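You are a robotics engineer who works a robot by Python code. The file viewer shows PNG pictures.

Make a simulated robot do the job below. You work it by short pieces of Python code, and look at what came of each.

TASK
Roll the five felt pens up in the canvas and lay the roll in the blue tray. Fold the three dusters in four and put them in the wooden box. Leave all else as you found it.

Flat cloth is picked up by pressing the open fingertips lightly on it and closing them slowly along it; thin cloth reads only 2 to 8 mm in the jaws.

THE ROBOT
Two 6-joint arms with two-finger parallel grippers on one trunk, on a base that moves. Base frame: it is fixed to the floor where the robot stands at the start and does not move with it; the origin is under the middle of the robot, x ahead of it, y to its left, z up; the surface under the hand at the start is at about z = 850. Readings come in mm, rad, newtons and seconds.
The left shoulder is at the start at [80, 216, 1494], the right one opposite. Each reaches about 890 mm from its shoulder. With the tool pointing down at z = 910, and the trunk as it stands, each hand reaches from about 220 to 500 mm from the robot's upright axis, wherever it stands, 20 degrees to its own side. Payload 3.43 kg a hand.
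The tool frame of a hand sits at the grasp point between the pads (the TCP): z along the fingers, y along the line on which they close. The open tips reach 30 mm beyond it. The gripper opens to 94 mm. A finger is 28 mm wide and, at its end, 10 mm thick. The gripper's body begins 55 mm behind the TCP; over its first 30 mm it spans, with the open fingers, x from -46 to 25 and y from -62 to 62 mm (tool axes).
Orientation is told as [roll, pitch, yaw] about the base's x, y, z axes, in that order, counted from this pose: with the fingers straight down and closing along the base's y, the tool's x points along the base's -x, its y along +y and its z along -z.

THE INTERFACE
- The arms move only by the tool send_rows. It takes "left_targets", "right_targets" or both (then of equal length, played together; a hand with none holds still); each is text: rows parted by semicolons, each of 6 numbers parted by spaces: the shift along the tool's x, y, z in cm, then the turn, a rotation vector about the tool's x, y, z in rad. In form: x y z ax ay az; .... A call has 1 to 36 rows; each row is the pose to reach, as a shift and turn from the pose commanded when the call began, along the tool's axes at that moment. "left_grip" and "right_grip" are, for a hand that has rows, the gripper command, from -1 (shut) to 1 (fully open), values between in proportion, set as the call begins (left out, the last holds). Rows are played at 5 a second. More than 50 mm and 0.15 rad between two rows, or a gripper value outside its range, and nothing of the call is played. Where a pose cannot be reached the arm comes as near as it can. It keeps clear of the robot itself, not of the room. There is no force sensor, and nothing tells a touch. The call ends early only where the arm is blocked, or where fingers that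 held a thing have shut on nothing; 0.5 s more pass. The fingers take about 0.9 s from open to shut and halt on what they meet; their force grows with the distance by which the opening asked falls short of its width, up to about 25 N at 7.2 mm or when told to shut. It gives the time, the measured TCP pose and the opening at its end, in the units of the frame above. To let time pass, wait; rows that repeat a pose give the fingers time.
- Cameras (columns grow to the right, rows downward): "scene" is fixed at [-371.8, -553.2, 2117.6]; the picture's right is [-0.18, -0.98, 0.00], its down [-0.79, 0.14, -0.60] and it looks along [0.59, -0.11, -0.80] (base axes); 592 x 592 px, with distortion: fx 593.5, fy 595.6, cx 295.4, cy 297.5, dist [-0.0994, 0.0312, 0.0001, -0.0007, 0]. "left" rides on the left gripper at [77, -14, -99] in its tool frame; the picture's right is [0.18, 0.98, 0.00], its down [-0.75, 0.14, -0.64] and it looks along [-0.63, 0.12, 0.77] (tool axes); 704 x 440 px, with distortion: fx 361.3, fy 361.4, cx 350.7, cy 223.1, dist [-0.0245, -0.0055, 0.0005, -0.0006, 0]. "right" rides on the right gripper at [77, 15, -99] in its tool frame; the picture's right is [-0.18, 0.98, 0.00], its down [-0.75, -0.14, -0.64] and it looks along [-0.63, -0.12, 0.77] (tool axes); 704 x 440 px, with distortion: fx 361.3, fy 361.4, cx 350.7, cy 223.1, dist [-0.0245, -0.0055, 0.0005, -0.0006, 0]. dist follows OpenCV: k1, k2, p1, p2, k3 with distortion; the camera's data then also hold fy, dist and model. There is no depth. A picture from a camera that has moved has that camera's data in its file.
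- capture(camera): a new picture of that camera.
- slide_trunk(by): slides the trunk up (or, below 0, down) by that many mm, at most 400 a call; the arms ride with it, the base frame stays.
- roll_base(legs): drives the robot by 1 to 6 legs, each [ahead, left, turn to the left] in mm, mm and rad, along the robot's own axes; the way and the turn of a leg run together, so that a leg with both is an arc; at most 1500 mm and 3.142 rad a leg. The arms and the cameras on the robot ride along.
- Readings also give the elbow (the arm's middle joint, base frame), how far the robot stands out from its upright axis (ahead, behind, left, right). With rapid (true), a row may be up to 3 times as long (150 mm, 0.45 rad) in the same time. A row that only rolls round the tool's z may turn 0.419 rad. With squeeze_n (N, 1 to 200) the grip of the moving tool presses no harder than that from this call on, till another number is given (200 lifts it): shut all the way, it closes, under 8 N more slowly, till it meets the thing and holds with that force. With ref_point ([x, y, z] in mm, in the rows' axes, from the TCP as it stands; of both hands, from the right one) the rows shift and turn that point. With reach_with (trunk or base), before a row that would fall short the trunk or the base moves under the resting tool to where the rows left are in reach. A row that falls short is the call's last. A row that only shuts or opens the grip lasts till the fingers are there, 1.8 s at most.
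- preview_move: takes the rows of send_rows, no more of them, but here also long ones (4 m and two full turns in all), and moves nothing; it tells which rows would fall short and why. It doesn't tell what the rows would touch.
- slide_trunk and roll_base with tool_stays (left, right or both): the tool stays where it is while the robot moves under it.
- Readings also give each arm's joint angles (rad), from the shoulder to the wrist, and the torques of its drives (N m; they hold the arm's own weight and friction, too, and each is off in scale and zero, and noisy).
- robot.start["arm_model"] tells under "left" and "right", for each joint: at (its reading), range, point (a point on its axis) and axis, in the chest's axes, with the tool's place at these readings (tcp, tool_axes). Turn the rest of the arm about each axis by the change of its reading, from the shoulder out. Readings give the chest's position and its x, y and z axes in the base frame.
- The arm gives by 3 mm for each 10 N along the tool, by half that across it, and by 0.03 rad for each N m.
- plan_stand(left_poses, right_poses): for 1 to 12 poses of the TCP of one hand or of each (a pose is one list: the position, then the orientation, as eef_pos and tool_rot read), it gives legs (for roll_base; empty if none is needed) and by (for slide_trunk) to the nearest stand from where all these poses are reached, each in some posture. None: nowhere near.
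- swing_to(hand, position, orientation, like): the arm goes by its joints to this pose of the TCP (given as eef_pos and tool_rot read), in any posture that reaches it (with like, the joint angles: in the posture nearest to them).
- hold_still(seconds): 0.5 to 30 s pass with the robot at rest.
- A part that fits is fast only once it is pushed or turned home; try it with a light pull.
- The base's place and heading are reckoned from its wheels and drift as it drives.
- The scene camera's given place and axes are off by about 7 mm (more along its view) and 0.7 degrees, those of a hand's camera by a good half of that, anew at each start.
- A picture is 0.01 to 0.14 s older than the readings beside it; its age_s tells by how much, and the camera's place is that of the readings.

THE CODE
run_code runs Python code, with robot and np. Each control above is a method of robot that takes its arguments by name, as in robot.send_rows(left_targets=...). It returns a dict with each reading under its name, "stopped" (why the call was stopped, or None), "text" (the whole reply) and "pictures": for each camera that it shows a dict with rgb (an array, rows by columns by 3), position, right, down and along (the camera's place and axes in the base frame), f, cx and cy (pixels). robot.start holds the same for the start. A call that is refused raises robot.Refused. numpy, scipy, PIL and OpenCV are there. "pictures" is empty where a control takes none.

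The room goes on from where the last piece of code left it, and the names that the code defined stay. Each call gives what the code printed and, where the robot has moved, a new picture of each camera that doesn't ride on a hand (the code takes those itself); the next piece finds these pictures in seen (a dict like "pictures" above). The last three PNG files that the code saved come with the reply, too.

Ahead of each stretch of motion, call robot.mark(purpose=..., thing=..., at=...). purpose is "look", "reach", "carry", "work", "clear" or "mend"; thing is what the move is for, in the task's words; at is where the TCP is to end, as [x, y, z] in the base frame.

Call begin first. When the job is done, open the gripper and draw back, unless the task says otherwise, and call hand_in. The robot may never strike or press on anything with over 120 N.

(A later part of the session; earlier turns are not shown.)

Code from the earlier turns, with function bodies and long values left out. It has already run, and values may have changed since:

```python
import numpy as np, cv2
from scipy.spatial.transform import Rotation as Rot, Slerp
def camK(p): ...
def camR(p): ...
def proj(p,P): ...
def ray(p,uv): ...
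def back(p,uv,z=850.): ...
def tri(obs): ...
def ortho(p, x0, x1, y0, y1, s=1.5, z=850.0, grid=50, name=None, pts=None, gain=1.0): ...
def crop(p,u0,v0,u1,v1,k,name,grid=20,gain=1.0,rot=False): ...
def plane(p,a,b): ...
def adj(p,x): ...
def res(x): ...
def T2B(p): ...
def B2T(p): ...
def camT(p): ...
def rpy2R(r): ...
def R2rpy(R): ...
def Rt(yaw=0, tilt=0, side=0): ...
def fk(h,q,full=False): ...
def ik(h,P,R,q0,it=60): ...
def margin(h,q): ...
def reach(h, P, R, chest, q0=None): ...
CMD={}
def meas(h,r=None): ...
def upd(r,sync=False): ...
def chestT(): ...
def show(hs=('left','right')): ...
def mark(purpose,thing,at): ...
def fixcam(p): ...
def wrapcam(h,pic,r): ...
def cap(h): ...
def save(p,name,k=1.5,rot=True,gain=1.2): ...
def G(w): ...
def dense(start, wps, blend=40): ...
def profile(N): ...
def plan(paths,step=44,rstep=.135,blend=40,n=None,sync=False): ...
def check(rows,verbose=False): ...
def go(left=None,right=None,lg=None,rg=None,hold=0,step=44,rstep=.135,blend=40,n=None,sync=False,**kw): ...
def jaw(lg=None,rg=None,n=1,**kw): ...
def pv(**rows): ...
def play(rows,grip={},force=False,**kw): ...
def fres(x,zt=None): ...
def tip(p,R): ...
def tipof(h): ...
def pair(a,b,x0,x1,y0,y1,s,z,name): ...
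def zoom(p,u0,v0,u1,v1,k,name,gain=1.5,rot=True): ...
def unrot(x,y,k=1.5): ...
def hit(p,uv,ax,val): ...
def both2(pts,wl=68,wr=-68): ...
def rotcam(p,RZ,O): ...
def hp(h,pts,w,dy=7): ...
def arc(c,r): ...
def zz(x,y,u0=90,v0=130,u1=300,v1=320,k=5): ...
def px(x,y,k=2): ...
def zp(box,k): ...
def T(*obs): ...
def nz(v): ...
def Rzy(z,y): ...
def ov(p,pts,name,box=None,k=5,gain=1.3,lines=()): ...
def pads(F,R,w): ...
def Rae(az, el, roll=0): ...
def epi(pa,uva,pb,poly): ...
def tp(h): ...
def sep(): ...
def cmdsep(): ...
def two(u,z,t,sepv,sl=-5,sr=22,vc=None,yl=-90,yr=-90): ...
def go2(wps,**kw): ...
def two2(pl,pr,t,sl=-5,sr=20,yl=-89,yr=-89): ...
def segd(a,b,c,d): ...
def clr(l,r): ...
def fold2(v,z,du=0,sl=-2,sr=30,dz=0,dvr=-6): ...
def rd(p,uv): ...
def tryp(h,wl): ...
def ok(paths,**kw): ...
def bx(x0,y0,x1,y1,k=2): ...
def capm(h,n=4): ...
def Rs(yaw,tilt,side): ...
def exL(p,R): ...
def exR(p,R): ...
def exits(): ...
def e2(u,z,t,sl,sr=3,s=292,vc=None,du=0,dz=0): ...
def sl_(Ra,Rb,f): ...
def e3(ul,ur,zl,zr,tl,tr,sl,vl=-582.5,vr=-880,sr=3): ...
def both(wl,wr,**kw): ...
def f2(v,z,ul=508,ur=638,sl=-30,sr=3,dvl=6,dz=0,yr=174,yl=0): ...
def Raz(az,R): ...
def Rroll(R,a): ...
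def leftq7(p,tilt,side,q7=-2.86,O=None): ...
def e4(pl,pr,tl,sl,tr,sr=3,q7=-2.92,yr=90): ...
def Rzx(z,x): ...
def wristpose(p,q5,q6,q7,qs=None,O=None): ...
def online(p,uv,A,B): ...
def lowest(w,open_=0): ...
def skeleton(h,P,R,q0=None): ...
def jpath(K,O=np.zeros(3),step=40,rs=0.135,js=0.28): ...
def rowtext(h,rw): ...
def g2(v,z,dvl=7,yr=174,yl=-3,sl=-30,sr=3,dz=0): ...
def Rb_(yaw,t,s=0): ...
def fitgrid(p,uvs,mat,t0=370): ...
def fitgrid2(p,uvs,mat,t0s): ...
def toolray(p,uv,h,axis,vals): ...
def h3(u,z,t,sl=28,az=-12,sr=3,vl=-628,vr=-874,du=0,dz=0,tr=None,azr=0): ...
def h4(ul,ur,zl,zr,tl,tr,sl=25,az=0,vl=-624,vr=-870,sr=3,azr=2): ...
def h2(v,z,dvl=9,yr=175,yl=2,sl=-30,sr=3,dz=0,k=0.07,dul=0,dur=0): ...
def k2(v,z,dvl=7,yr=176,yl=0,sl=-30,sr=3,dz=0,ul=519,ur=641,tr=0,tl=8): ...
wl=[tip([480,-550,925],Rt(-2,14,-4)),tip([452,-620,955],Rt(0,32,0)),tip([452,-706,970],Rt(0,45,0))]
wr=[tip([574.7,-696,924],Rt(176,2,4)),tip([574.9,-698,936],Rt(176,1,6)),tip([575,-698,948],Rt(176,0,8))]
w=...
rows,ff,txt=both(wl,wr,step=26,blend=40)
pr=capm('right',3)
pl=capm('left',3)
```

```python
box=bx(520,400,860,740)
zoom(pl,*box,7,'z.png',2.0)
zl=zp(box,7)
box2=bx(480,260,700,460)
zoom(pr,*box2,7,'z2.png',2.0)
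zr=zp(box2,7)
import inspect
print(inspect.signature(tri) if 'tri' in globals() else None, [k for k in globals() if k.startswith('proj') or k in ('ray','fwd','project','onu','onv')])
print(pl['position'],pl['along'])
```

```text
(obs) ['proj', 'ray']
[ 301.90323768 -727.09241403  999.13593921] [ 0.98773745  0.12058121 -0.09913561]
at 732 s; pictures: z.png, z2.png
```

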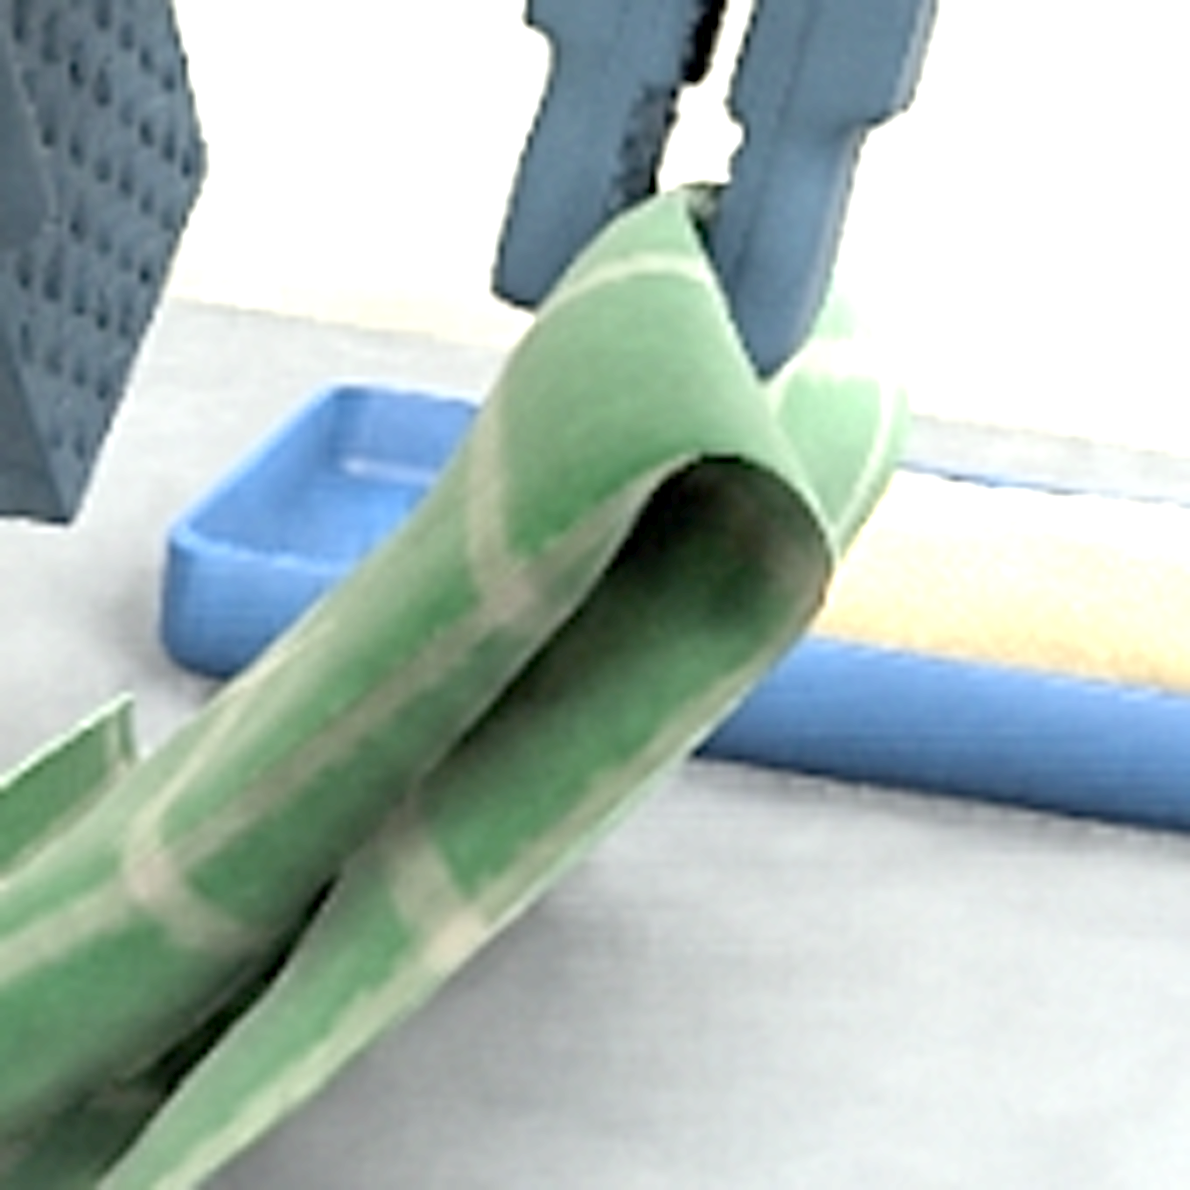

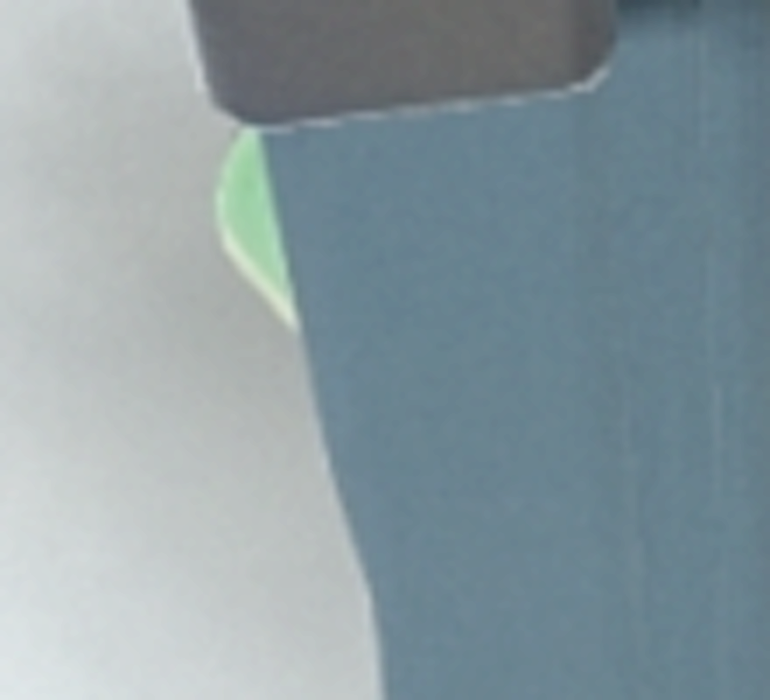

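```python
print(T((pl,zl(833,560)),(pr,zr(219,212))))
def onu(p,uv,u):
    a=back(p,uv,850.0); o=np.array(p['position']); 
    b=back(p,uv,o[2]-50)
    d=np.array(b)-o
    return o+d*(u-o[0])/d[0]
for nm,xy in dict(S0=(833,560),top=(725,456),S1top=(510,600),S2top=(150,865),S1bot=(455,945),botmid=(680,760)).items():
    print(nm,[np.round(onu(pl,zl(*xy),u),1) for u in (490,496)])
for nm,xy in dict(S2bot=(440,812),botend=(295,800),topend=(337,745),S3top=(457,717)).items():
    print(nm,[np.round(onu(pl,px(*xy),u),1) for u in (490,496)])
print('tips',np.round(onu(pl,zl(640,345),561),1),np.round(onu(pl,zl(700,190),561),1))
```

```text
(array([ 505.3, -723.2,  944.1]), array([0.4, 0.4]))
S0 [array([ 490. , -723.1,  948.2]), array([ 496. , -723. ,  946.6])]
top [array([ 490. , -713.9,  954.9]), array([ 496. , -713.5,  953.4])]
S1top [array([ 490., -699.,  941.]), array([ 496. , -698.1,  939.1])]
S2top [array([ 490. , -672.9,  914.6]), array([ 496. , -671.2,  911.9])]
S1bot [array([ 490. , -698.1,  912.8]), array([ 496. , -697.2,  910. ])]
botmid [array([ 490. , -713.7,  930.7]), array([ 496. , -713.2,  928.6])]
S2bot [array([ 490. , -640.9,  857.8]), array([ 496. , -638.1,  853.3])]
botend [array([ 490. , -593.9,  850.6]), array([ 496. , -589.6,  845.9])]
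topend [array([ 490. , -606.6,  871.5]), array([ 496. , -602.7,  867.4])]
S3top [array([ 490. , -643.4,  888.2]), array([ 496. , -640.8,  884.7])]
tips [ 561.  -698.5  948.4] [ 561.  -702.6  965.5]
at 732 s; pictures: none, as the robot has not moved
```

```python
def RL(roll,t): return Rot.from_euler('x',roll,degrees=True).as_matrix()@Rt(0,t,0)
print(np.round(RL(48,55),2))
for roll,t in [(48,55),(45,45),(40,55),(48,65),(35,45)]:
    R=RL(roll,t); G=np.array([524,-693,930.])
    wl=[tip(G-58*R[:,2],R),tip(G,R)]
    rows=plan({'left':wl},step=20,blend=10)
    print(roll,t,pv(**rows)); check(rows,True)
    print('  ',clr(wl[-1],CMD['right']),'\n  ',clr(wl[-1],tip([578,-695,935],Rt(176,0,40))))
```

```text
[[-0.57  0.    0.82]
 [ 0.61  0.67  0.43]
 [-0.55  0.74 -0.38]]
48 55 left hand would fall short: row 2, 3, 4, 5, 6, 7, 8, 9, 10, 11 (row 2: the arm would meet the robot's body; short by 7.0 mm and 0.175 rad; no clear posture reaches the last pose from here; it does with the base -100.0 mm ahead and 0.0 to the left; it does with the tool turned by [-0.122, 0.192, -0.14] rad about the base axes; with reach_with the robot looks for a place from which the rows are in reach)
left 11 rows; margin 0.37 jump 0.09 end [-1.07 -0.06  0.    1.4  -1.19 -1.46  0.84]
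   {'el': 0.0, 'er': 0.0, 'ml': 0.54, 'mr': 0.31, 'ff': 153, 'fh': 258, 'hf': 153, 'hh': 141, 'q7': (np.float64(0.84), np.float64(-2.54))} 
   {'el': 0.0, 'er': 0.0, 'ml': 0.54, 'mr': 0.15, 'ff': 160, 'fh': 247, 'hf': 160, 'hh': 131, 'q7': (np.float64(0.84), np.float64(-2.85))}
45 45 left hand would fall short: row 2, 3, 4, 5, 6, 7, 8, 9, 10 (row 2: the arm would meet the robot's body; short by 9.0 mm and 0.157 rad; another posture of the arm reaches the last pose; with reach_with the robot looks for a place from which the rows are in reach)
left 10 rows; margin 0.3 jump 0.11 end [-1.03 -0.01  0.    1.43 -1.04 -1.56  0.78]
   {'el': 0.0, 'er': 0.0, 'ml': 0.45, 'mr': 0.31, 'ff': 119, 'fh': 238, 'hf': 119, 'hh': 129, 'q7': (np.float64(0.78), np.float64(-2.54))} 
   {'el': 0.0, 'er': 0.0, 'ml': 0.45, 'mr': 0.15, 'ff': 123, 'fh': 221, 'hf': 123, 'hh': 118, 'q7': (np.float64(0.78), np.float64(-2.85))}
40 55 left hand would fall short: row 2, 3, 4, 5, 6, 7, 8, 9 (row 2: the arm would meet the robot's body; short by 7.0 mm and 0.175 rad; another posture of the arm reaches the last pose; with reach_with the robot looks for a place from which the rows are in reach)
left 10 rows; margin 0.43 jump 0.09 end [-1.05 -0.11  0.    1.49 -1.14 -1.4   0.9 ]
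   {'el': 0.0, 'er': 0.0, 'ml': 0.61, 'mr': 0.31, 'ff': 148, 'fh': 253, 'hf': 148, 'hh': 138, 'q7': (np.float64(0.9), np.float64(-2.54))} 
   {'el': 0.0, 'er': 0.0, 'ml': 0.61, 'mr': 0.15, 'ff': 161, 'fh': 247, 'hf': 161, 'hh': 130, 'q7': (np.float64(0.9), np.float64(-2.85))}
48 65 left hand would fall short: row 2, 3, 4, 5, 6, 7, 8, 9, 10, 11 (row 2: the arm would meet the robot's body; short by 7.0 mm and 0.175 rad; no clear posture reaches the last pose from here; it does with the base -100.0 mm ahead and 0.0 to the left; it does with the tool turned by [-0.07, 0.192, -0.157] rad about the base axes; with reach_with the robot looks for a place from which the rows are in reach)
left 11 rows; margin 0.47 jump 0.09 end [-1.09 -0.13  0.    1.39 -1.34 -1.35  0.95]
   {'el': 0.0, 'er': 0.0, 'ml': 0.66, 'mr': 0.31, 'ff': 189, 'fh': 272, 'hf': 189, 'hh': 150, 'q7': (np.float64(0.95), np.float64(-2.54))} 
   {'el': 0.0, 'er': 0.0, 'ml': 0.66, 'mr': 0.15, 'ff': 199, 'fh': 267, 'hf': 199, 'hh': 142, 'q7': (np.float64(0.95), np.float64(-2.85))}
35 45 left hand would fall short: row 2, 3, 4, 5, 6, 7 (row 2: the arm would meet the robot's body; short by 8.0 mm and 0.14 rad; another posture of the arm reaches the last pose; with reach_with the robot looks for a place from which the rows are in reach)
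left 9 rows; margin 0.37 jump 0.09 end [-0.99 -0.07  0.    1.56 -0.96 -1.47  0.82]
   {'el': 0.0, 'er': 0.0, 'ml': 0.53, 'mr': 0.31, 'ff': 111, 'fh': 229, 'hf': 111, 'hh': 124, 'q7': (np.float64(0.82), np.float64(-2.54))} 
   {'el': 0.0, 'er': 0.0, 'ml': 0.53, 'mr': 0.15, 'ff': 129, 'fh': 221, 'hf': 129, 'hh': 118, 'q7': (np.float64(0.82), np.float64(-2.85))}
at 732 s; pictures: scene
```

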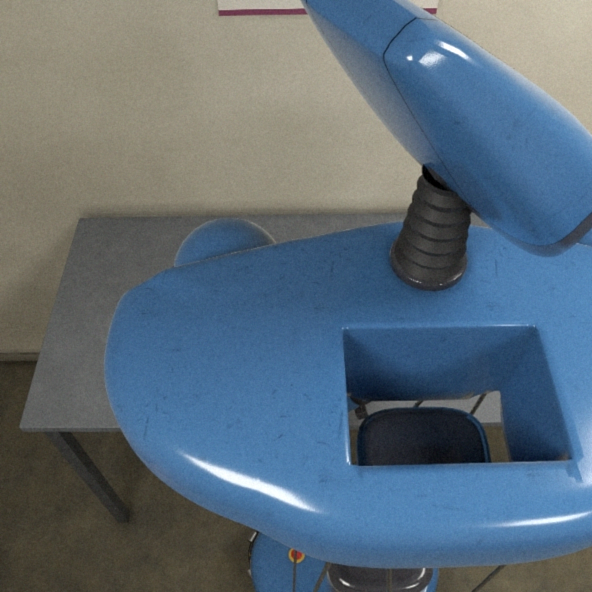

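```python
for roll,t in [(40,45),(40,38),(40,30),(30,45),(30,38),(30,30),(20,45),(20,38),(20,30)]:
    R=RL(roll,t); G=np.array([524,-693,930.])
    wl=[tip([472,-706,962],RL(roll*0.3,42)),tip(G-48*R[:,2],R),tip(G,R)]
    rows=plan({'left':wl},step=20,blend=10)
    c1=clr(wl[-1],CMD['right']);c2=clr(wl[-1],tip([578,-695,935],Rt(176,0,35)));c0=clr(wl[-2],CMD['right'])
    print(roll,t,pv(**rows)[:130],'| ff',c0['ff'],c1['ff'],c2['ff'],'hh',c1['hh'],c2['hh'])
```

```text
40 45 left hand would fall short: row 5, 6, 7, 8, 9 (row 5: the arm would meet the robot's body; short by 9.0 mm and 0.175 rad; another  | ff 86 114 122 hh 126 118
40 38 left hand would fall short: row 4, 5, 6, 7, 8, 9 (row 4: the arm would meet the other arm; short by 6.0 mm and 0.087 rad; no clear | ff 61 94 98 hh 118 109
40 30 left hand would fall short: row 4, 5, 6, 7, 8, 9, 10 (row 4: the arm would meet the other arm; short by 6.0 mm and 0.07 rad; no cl | ff 43 77 74 hh 108 98
30 45 left hand would fall short: row 5 (row 5: the arm would meet the robot's body; short by 10.0 mm and 0.087 rad; another posture of  | ff 88 110 131 hh 123 118
30 38 left hand would fall short: row 4, 5, 6, 7, 8 (row 4: the arm would meet the other arm; short by 6.0 mm and 0.087 rad; no clear po | ff 59 87 109 hh 114 109
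30 30 left hand would fall short: row 4, 5, 6, 7, 8 (row 4: the arm would meet the other arm; short by 13.0 mm and 0.157 rad; no clear p | ff 29 65 88 hh 103 98
20 45 every row is in reach | ff 104 118 149 hh 120 119
20 38 left hand would fall short: row 4, 5, 6, 7 (row 4: the arm would meet the other arm; short by 6.0 mm and 0.035 rad; another postur | ff 79 95 131 hh 111 111
20 30 left hand would fall short: row 4, 5, 6, 7, 8 (row 4: the arm would meet the other arm; short by 6.0 mm and 0.052 rad; no clear po | ff 54 71 115 hh 100 100
at 732 s; pictures: scene
```

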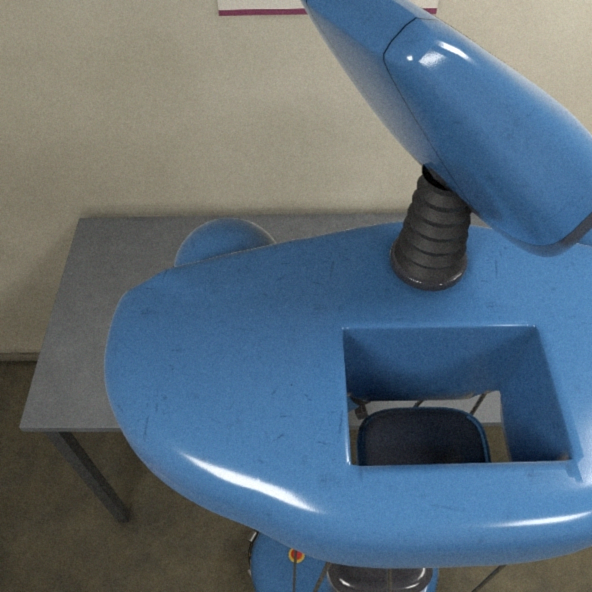

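```python
for roll,t in [(22,46),(24,47),(25,49)]:
    R=RL(roll,t); G=np.array([523,-700,926.])
    wl=[tip([470,-712,959],RL(roll*0.4,45.5)),tip(G-42*R[:,2],R),tip(G,R)]
    rows=plan({'left':wl},step=12,blend=12)
    cs=[clr(w,CMD['right'])['ff'] for w in rows['left']]
    print(roll,t,pv(**rows)[:130],cs,np.round(G-42*R[:,2]))
```

```text
22 46 every row is in reach [151, 136, 120, 108, 105, 108, 112, 116, 118] [ 493. -711.  953.]
24 47 every row is in reach [150, 134, 119, 108, 106, 110, 114, 118, 120] [ 492. -712.  952.]
25 49 left hand would fall short: row 4 (row 4: the arm would meet the robot's body; short by 7.0 mm and 0.07 rad; another posture of th [150, 134, 121, 113, 113, 117, 121, 124, 126] [ 491. -712.  951.]
at 732 s; pictures: scene
```

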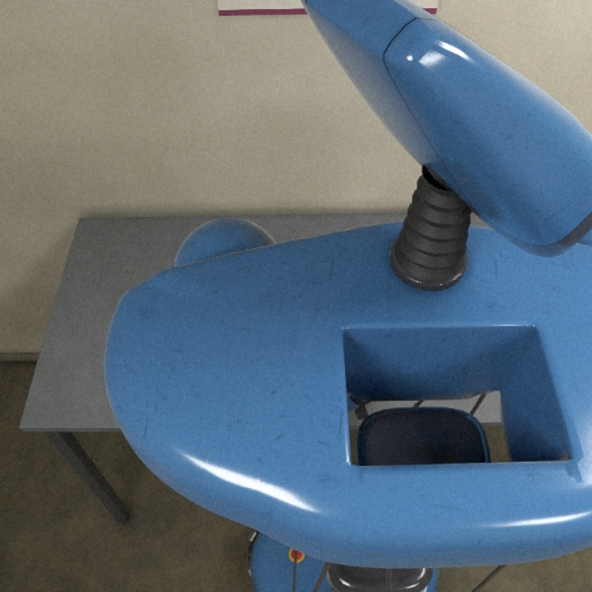

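```python
R=RL(22,46); G=np.array([523,-700,926.])
wl=[tip([470,-712,959],RL(22*0.4,45.5)),tip(G-42*R[:,2],R),tip(G,R)]
rows=plan({'left':wl},step=12,blend=12)
mark('mend','green duster',wl[-1][0])
r=play(rows,{})
show()
pr=capm('right',2); pr=capm('right',3); pl=capm('left',2); pl=capm('left',3)
save(pr,'r.png',2,gain=1.6); save(pl,'l.png',2,gain=1.6)
```

```text
left at [ 502.1 -708.6  945.2] err [ 0.7 -0.8 -0.1] [-0.     0.002  0.002] w 64.0 q [-0.96 -0.14  0.    1.67 -0.86 -1.34  0.92]
right at [ 574.9 -701.7  978.1] err [-0.1  0.5  0.4] [-0.001  0.    -0.004] w 10.3 q [-0.5   0.27  0.    1.51  0.12 -1.7  -2.54]
t 734.4 stopped None chest [ 101.7 -733.9 1493.4]
motion px 0
motion px 0
motion px 19797
motion px 0
at 734 s; pictures: scene, r.png, l.png
```

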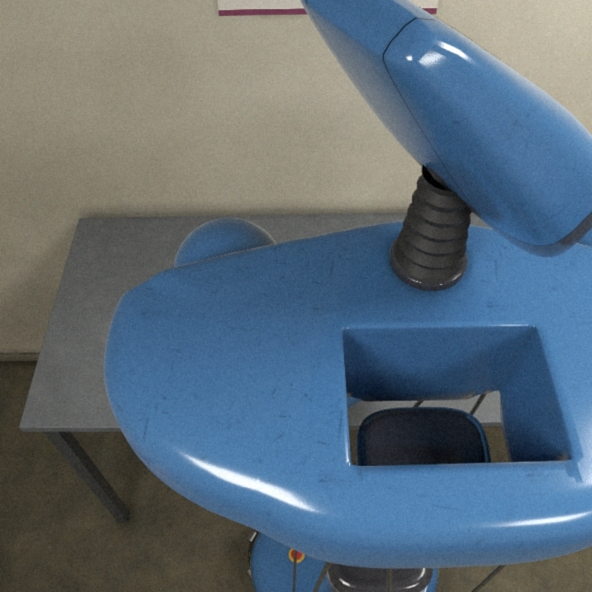

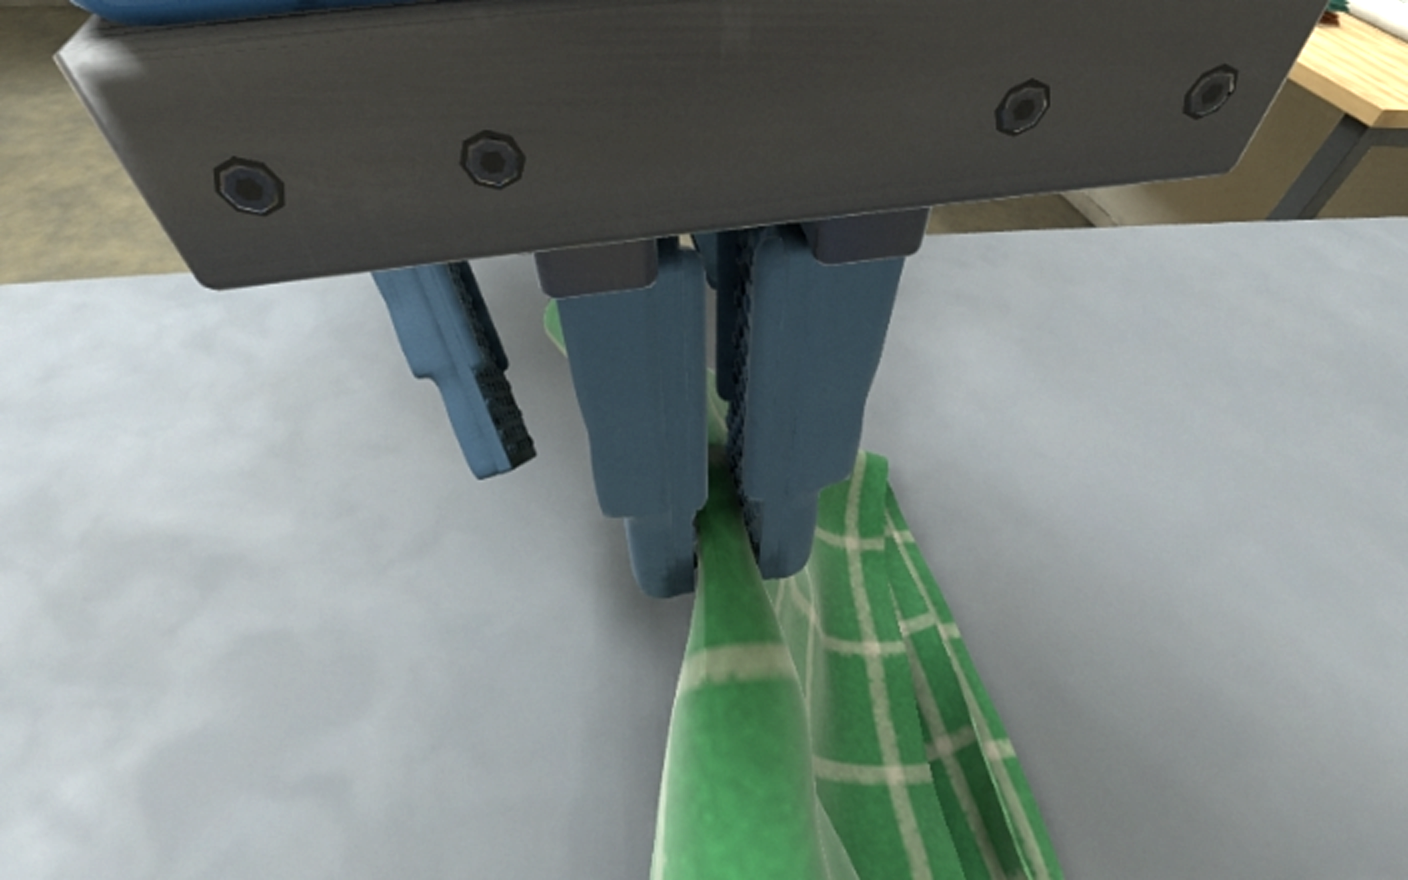

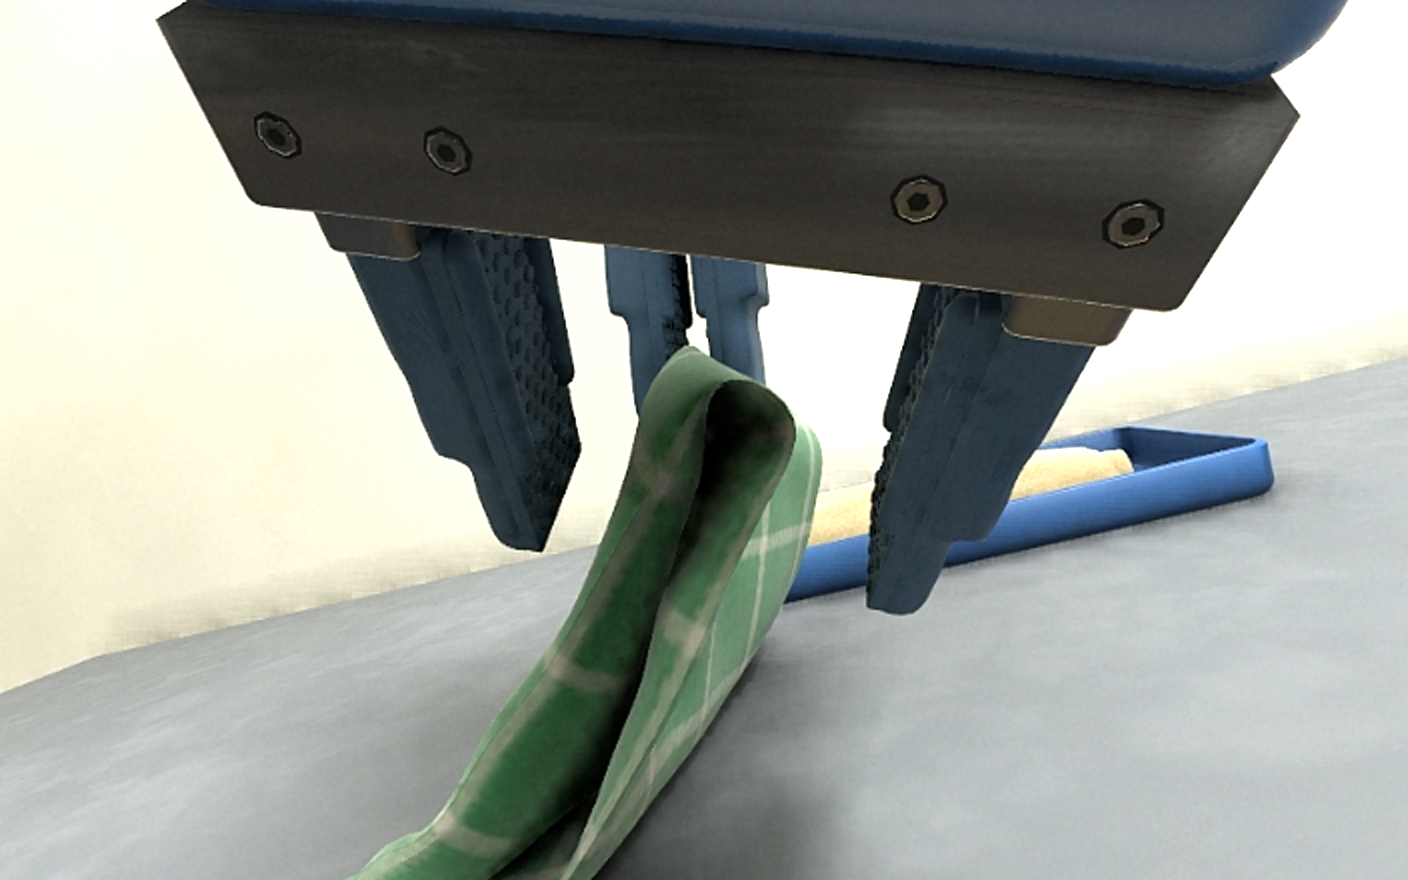

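```python
r=jaw(lg=0,squeeze_n=22)
show()
pr=capm('right',2); pr=capm('right',3); pl=capm('left',2); pl=capm('left',3)
save(pr,'r.png',2,gain=1.6); save(pl,'l.png',2,gain=1.6)
```

```text
Traceback (most recent call last):
  File "code390", line 1, in <module>
    r=jaw(lg=0,squeeze_n=22)
TypeError: 'numpy.ndarray' object is not callable
at 734 s; pictures: none, as the robot has not moved
```

```python
import dis,types
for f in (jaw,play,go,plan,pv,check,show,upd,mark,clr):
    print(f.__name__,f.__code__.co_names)
dis.dis(jaw)
```

```text
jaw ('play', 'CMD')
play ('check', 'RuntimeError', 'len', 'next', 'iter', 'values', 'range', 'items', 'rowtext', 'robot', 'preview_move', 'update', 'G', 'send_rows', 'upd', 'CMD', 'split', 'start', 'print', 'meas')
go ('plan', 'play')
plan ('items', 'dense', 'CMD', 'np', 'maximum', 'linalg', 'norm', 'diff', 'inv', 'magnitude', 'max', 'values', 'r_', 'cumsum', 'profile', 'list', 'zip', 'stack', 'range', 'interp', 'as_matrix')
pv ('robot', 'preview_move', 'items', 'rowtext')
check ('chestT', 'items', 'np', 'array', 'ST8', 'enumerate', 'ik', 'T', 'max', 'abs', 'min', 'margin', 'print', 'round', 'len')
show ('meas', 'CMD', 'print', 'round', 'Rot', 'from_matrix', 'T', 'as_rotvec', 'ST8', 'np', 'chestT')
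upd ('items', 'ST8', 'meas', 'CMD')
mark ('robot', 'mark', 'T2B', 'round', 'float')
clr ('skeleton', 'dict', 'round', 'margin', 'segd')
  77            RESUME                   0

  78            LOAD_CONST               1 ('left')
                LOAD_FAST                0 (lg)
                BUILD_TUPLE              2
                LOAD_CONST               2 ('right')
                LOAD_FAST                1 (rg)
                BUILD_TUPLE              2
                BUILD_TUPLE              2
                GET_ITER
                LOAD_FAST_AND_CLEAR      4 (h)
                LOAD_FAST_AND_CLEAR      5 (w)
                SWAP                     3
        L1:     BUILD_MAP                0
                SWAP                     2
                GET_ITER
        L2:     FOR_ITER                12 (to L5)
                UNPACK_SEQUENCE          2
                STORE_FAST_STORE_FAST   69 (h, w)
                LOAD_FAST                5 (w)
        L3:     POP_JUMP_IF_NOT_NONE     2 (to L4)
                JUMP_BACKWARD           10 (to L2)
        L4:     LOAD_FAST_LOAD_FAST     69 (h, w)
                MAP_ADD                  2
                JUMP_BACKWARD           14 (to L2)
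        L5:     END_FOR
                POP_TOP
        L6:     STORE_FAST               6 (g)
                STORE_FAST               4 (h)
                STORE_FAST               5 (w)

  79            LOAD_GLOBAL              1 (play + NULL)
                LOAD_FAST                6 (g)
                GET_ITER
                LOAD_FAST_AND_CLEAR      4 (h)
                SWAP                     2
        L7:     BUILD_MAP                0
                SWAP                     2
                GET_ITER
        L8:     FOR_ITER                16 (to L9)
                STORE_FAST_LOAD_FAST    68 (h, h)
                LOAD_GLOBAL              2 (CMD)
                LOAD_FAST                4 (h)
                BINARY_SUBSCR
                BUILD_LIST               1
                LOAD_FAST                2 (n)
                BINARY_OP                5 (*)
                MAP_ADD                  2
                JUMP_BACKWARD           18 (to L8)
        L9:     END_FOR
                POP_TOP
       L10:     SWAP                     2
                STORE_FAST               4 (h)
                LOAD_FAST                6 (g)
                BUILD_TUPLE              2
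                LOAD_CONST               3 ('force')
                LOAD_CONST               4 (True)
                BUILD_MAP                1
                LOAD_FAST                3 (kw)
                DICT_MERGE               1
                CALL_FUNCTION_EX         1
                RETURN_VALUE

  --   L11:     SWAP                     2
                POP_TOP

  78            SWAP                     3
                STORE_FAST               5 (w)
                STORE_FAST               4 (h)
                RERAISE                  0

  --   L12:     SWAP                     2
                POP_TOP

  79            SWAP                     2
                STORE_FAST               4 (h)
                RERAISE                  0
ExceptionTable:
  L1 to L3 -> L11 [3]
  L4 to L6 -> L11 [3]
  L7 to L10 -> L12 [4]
at 734 s; pictures: none, as the robot has not moved
```

```python
GL=np.array([523,-700,926.]); RLg=RL(22,46)
def G(w): return float(np.clip(2*w/94.-1,-1,1))
r=jaw(lg=0,squeeze_n=22)
show()
pr=capm('right',2); pr=capm('right',3); pl=capm('left',2); pl=capm('left',3)
save(pr,'r.png',2,gain=1.6); save(pl,'l.png',2,gain=1.6)
```

```text
left at [ 501.5 -708.4  944.7] err [ 0.  -0.6 -0.6] [ 0.    -0.003  0.004] w 7.2 q [-0.96 -0.15  0.    1.67 -0.86 -1.33  0.92]
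right at [ 574.8 -701.8  978. ] err [-0.2  0.4  0.3] [-0.001  0.    -0.004] w 10.3 q [-0.51  0.26  0.    1.51  0.12 -1.7  -2.54]
t 736.6 stopped None chest [ 101.8 -734.  1493.4]
motion px 548
motion px 0
motion px 0
motion px 0
at 737 s; pictures: scene, r.png, l.png
```

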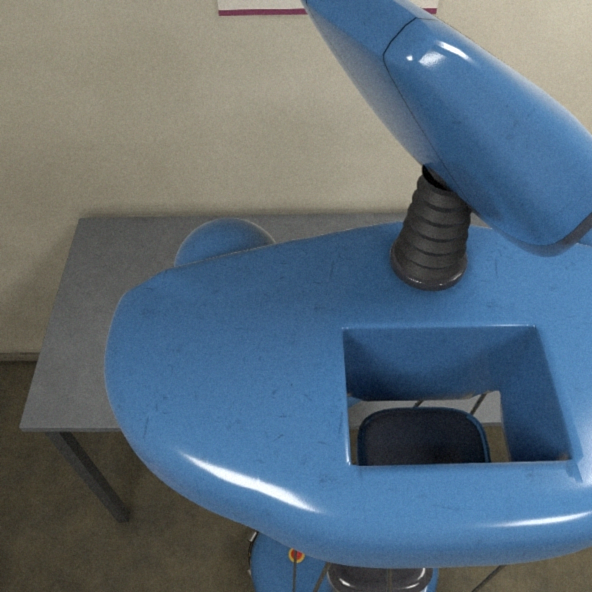

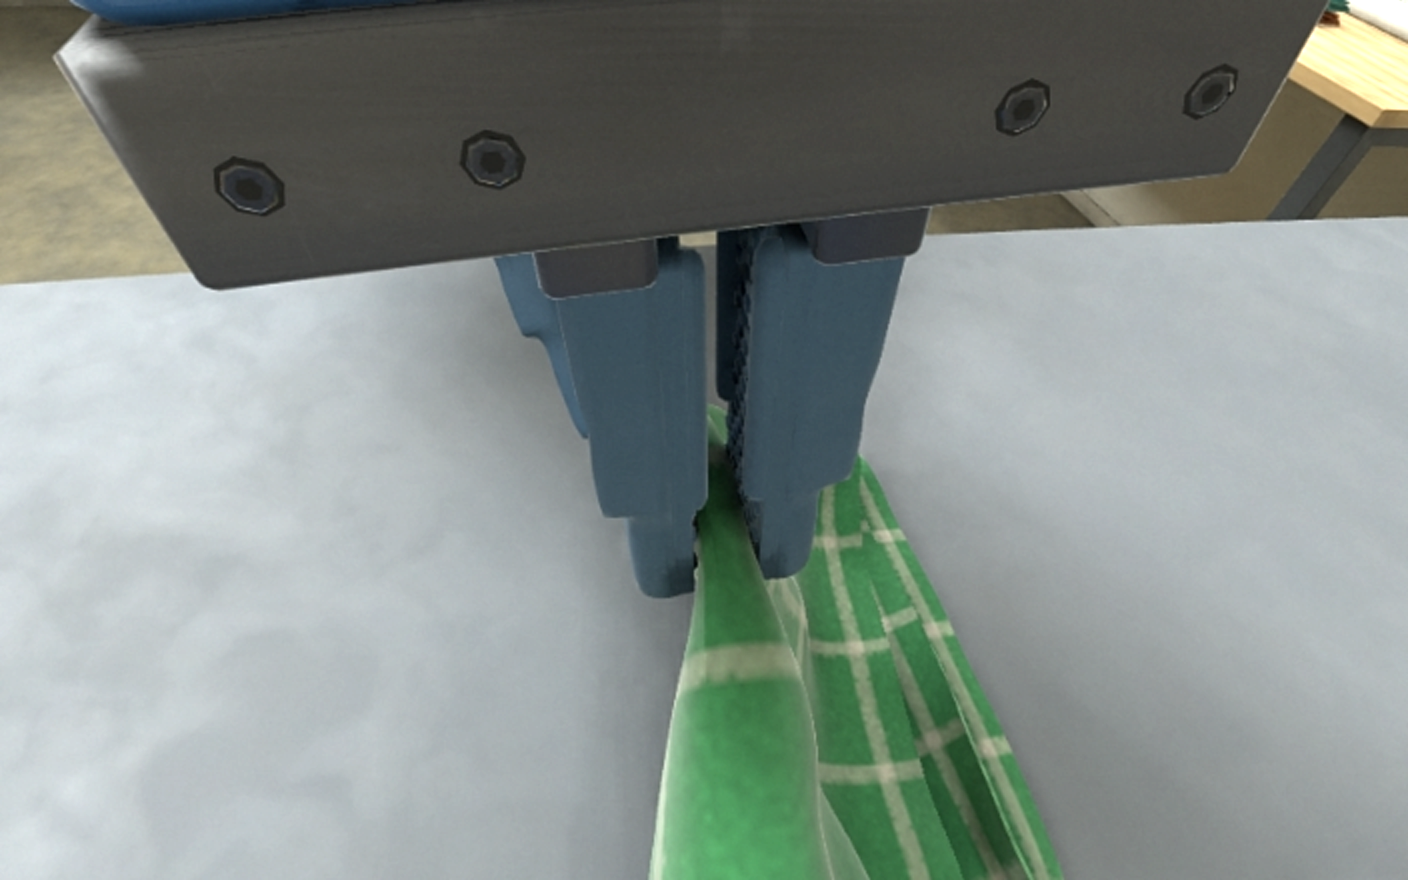

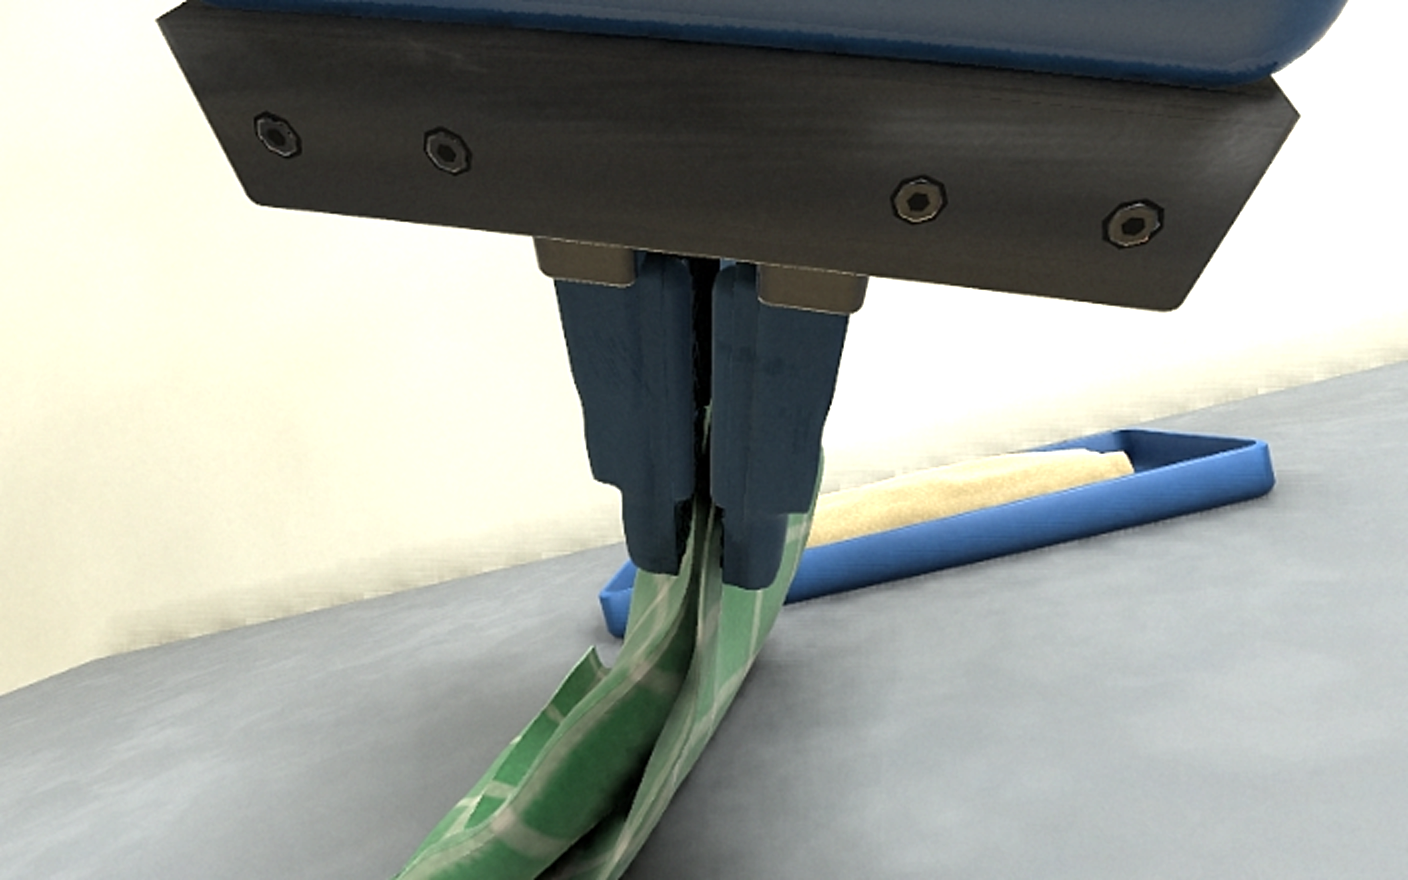

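```python
w=tip([577,-705,946],Rt(176,0,22))
mark('mend','green duster',w[0])
print(clr(CMD['left'],w))
r=go(right=[w],rg=48,n=5)
show()
pr=capm('right',2); pr=capm('right',3); pl=capm('left',2); pl=capm('left',3)
save(pr,'r.png',2,gain=1.6); save(pl,'l.png',2,gain=1.6)
```

```text
{'el': 0.0, 'er': 0.0, 'ml': 0.67, 'mr': 0.34, 'ff': 134, 'fh': 223, 'hf': 134, 'hh': 124, 'q7': (np.float64(0.92), np.float64(-2.66))}
left at [ 501.5 -708.3  944.9] err [ 0.1 -0.5 -0.4] [ 0.001 -0.001  0.004] w 7.2 q [-0.96 -0.15  0.    1.67 -0.86 -1.33  0.92]
right at [ 576.8 -716.   974.9] err [-0.2  0.3  1.1] [ 0.003  0.004 -0.002] w 48.3 q [-0.37  0.19  0.    1.56  0.36 -1.6  -2.66]
t 737.9 stopped None chest [ 101.6 -734.3 1493.4]
motion px 0
motion px 0
motion px 0
motion px 0
at 738 s; pictures: scene, r.png, l.png
```

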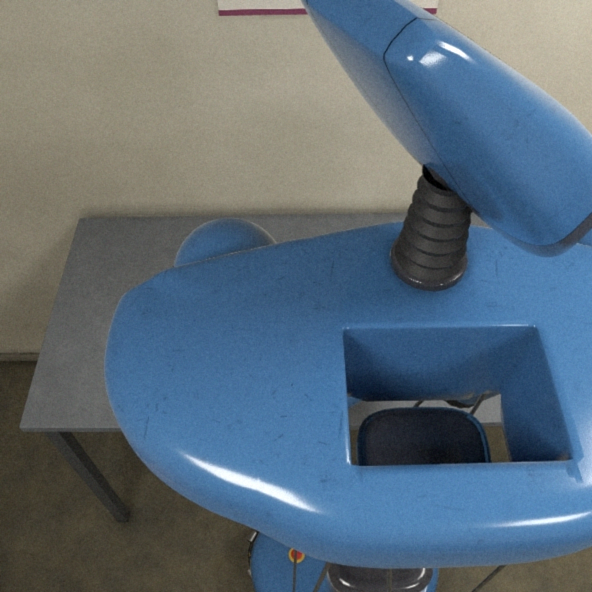

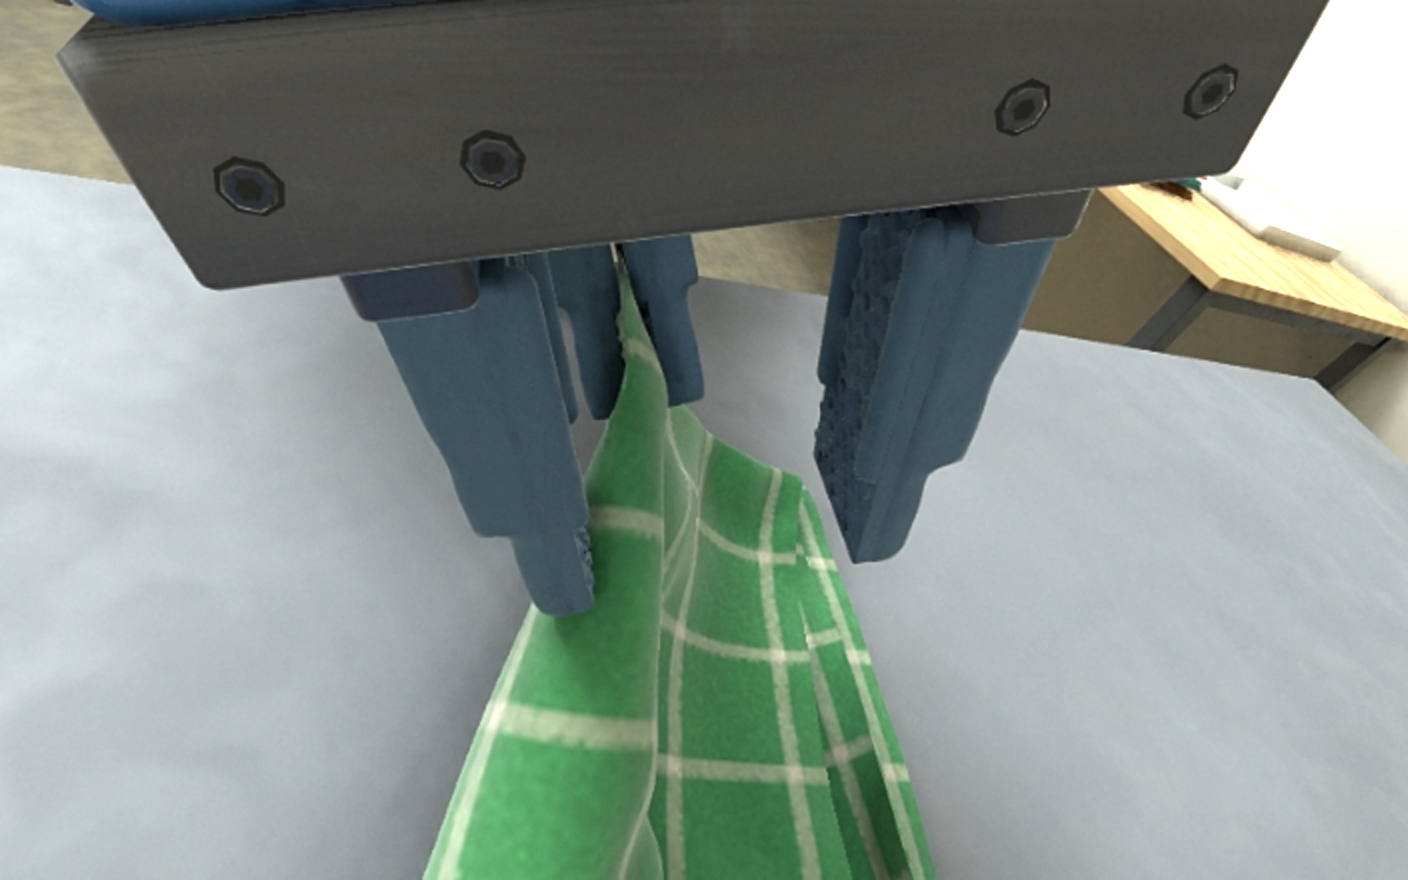

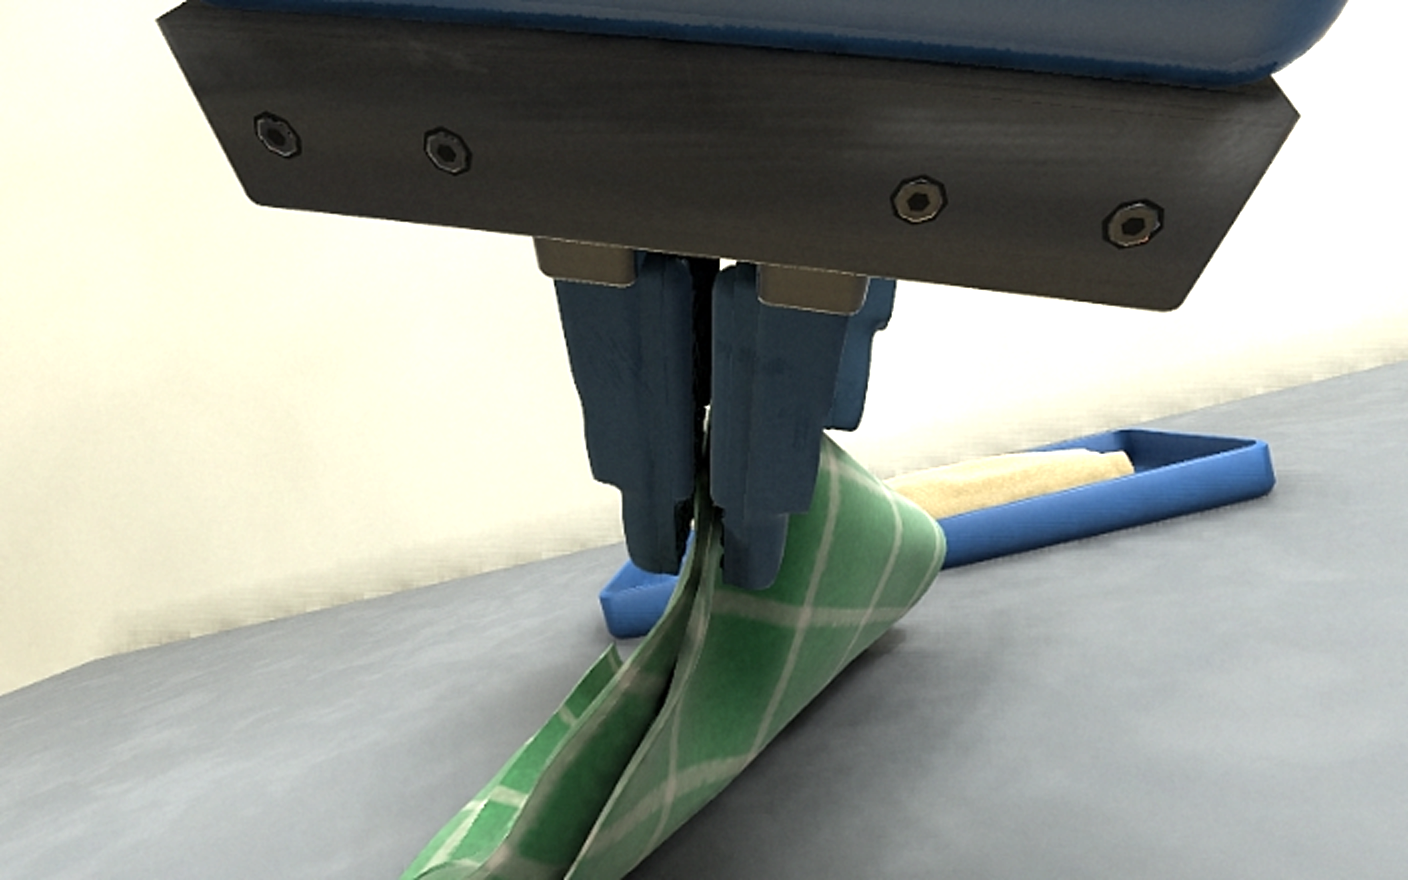

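```python
box=bx(700,380,980,700)
zoom(pl,*box,7,'z.png',2.0); zl=zp(box,7)
box2=bx(420,320,800,880)
zoom(pr,*box2,4,'z2.png',1.8); zr=zp(box2,4)
print(T((pl,px(888,492)),(pr,px(497,712))))
for nm,xy,u in [('S0u570',(833,445),570),('S1b570',(800,612),570),('S1b610',(865,617),610),('S2b570',(745,768),570),('S0u645',(937,535),645)]:
    print(nm,np.round(onu(pl,px(*xy),u),1))
for nm,xy,u in [('top570',(620,518),572),('S1t570',(661,525),572),('S1t610',(655,738),611),('S0 610',(497,712),611),('S2t570',(678,632),570)]:
    print(nm,[np.round(onu(pr,px(*xy),uu),1) for uu in (u-3,u+3)])
print(tp('right'),CMD['right'][1][:,1])
```

```text
(array([ 597.1, -743.4,  911.3]), array([0.2, 0.2]))
S0u570 [ 570.  -730.2  931.5]
S1b570 [ 570.  -710.7  888.6]
S1b610 [ 610.  -728.   870.5]
S2b570 [ 570.  -684.9  847.8]
S0u645 [ 645.  -761.1  883.7]
top570 [array([ 569. , -720.3,  936.9]), array([ 575. , -724. ,  945.1])]
S1t570 [array([ 569. , -710.2,  934.5]), array([ 575. , -714.6,  942.9])]
S1t610 [array([ 608. , -714.6,  917.3]), array([ 614. , -722.1,  935.2])]
S0 610 [array([ 608. , -748.8,  938.5]), array([ 614. , -751.8,  953.6])]
S2t570 [array([ 567. , -685.2,  879.9]), array([ 573. , -691.2,  891.9])]
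[ 577. -705.  946.] [-0.06975647 -0.92492528 -0.37369407]
at 738 s; pictures: z.png, z2.png
```

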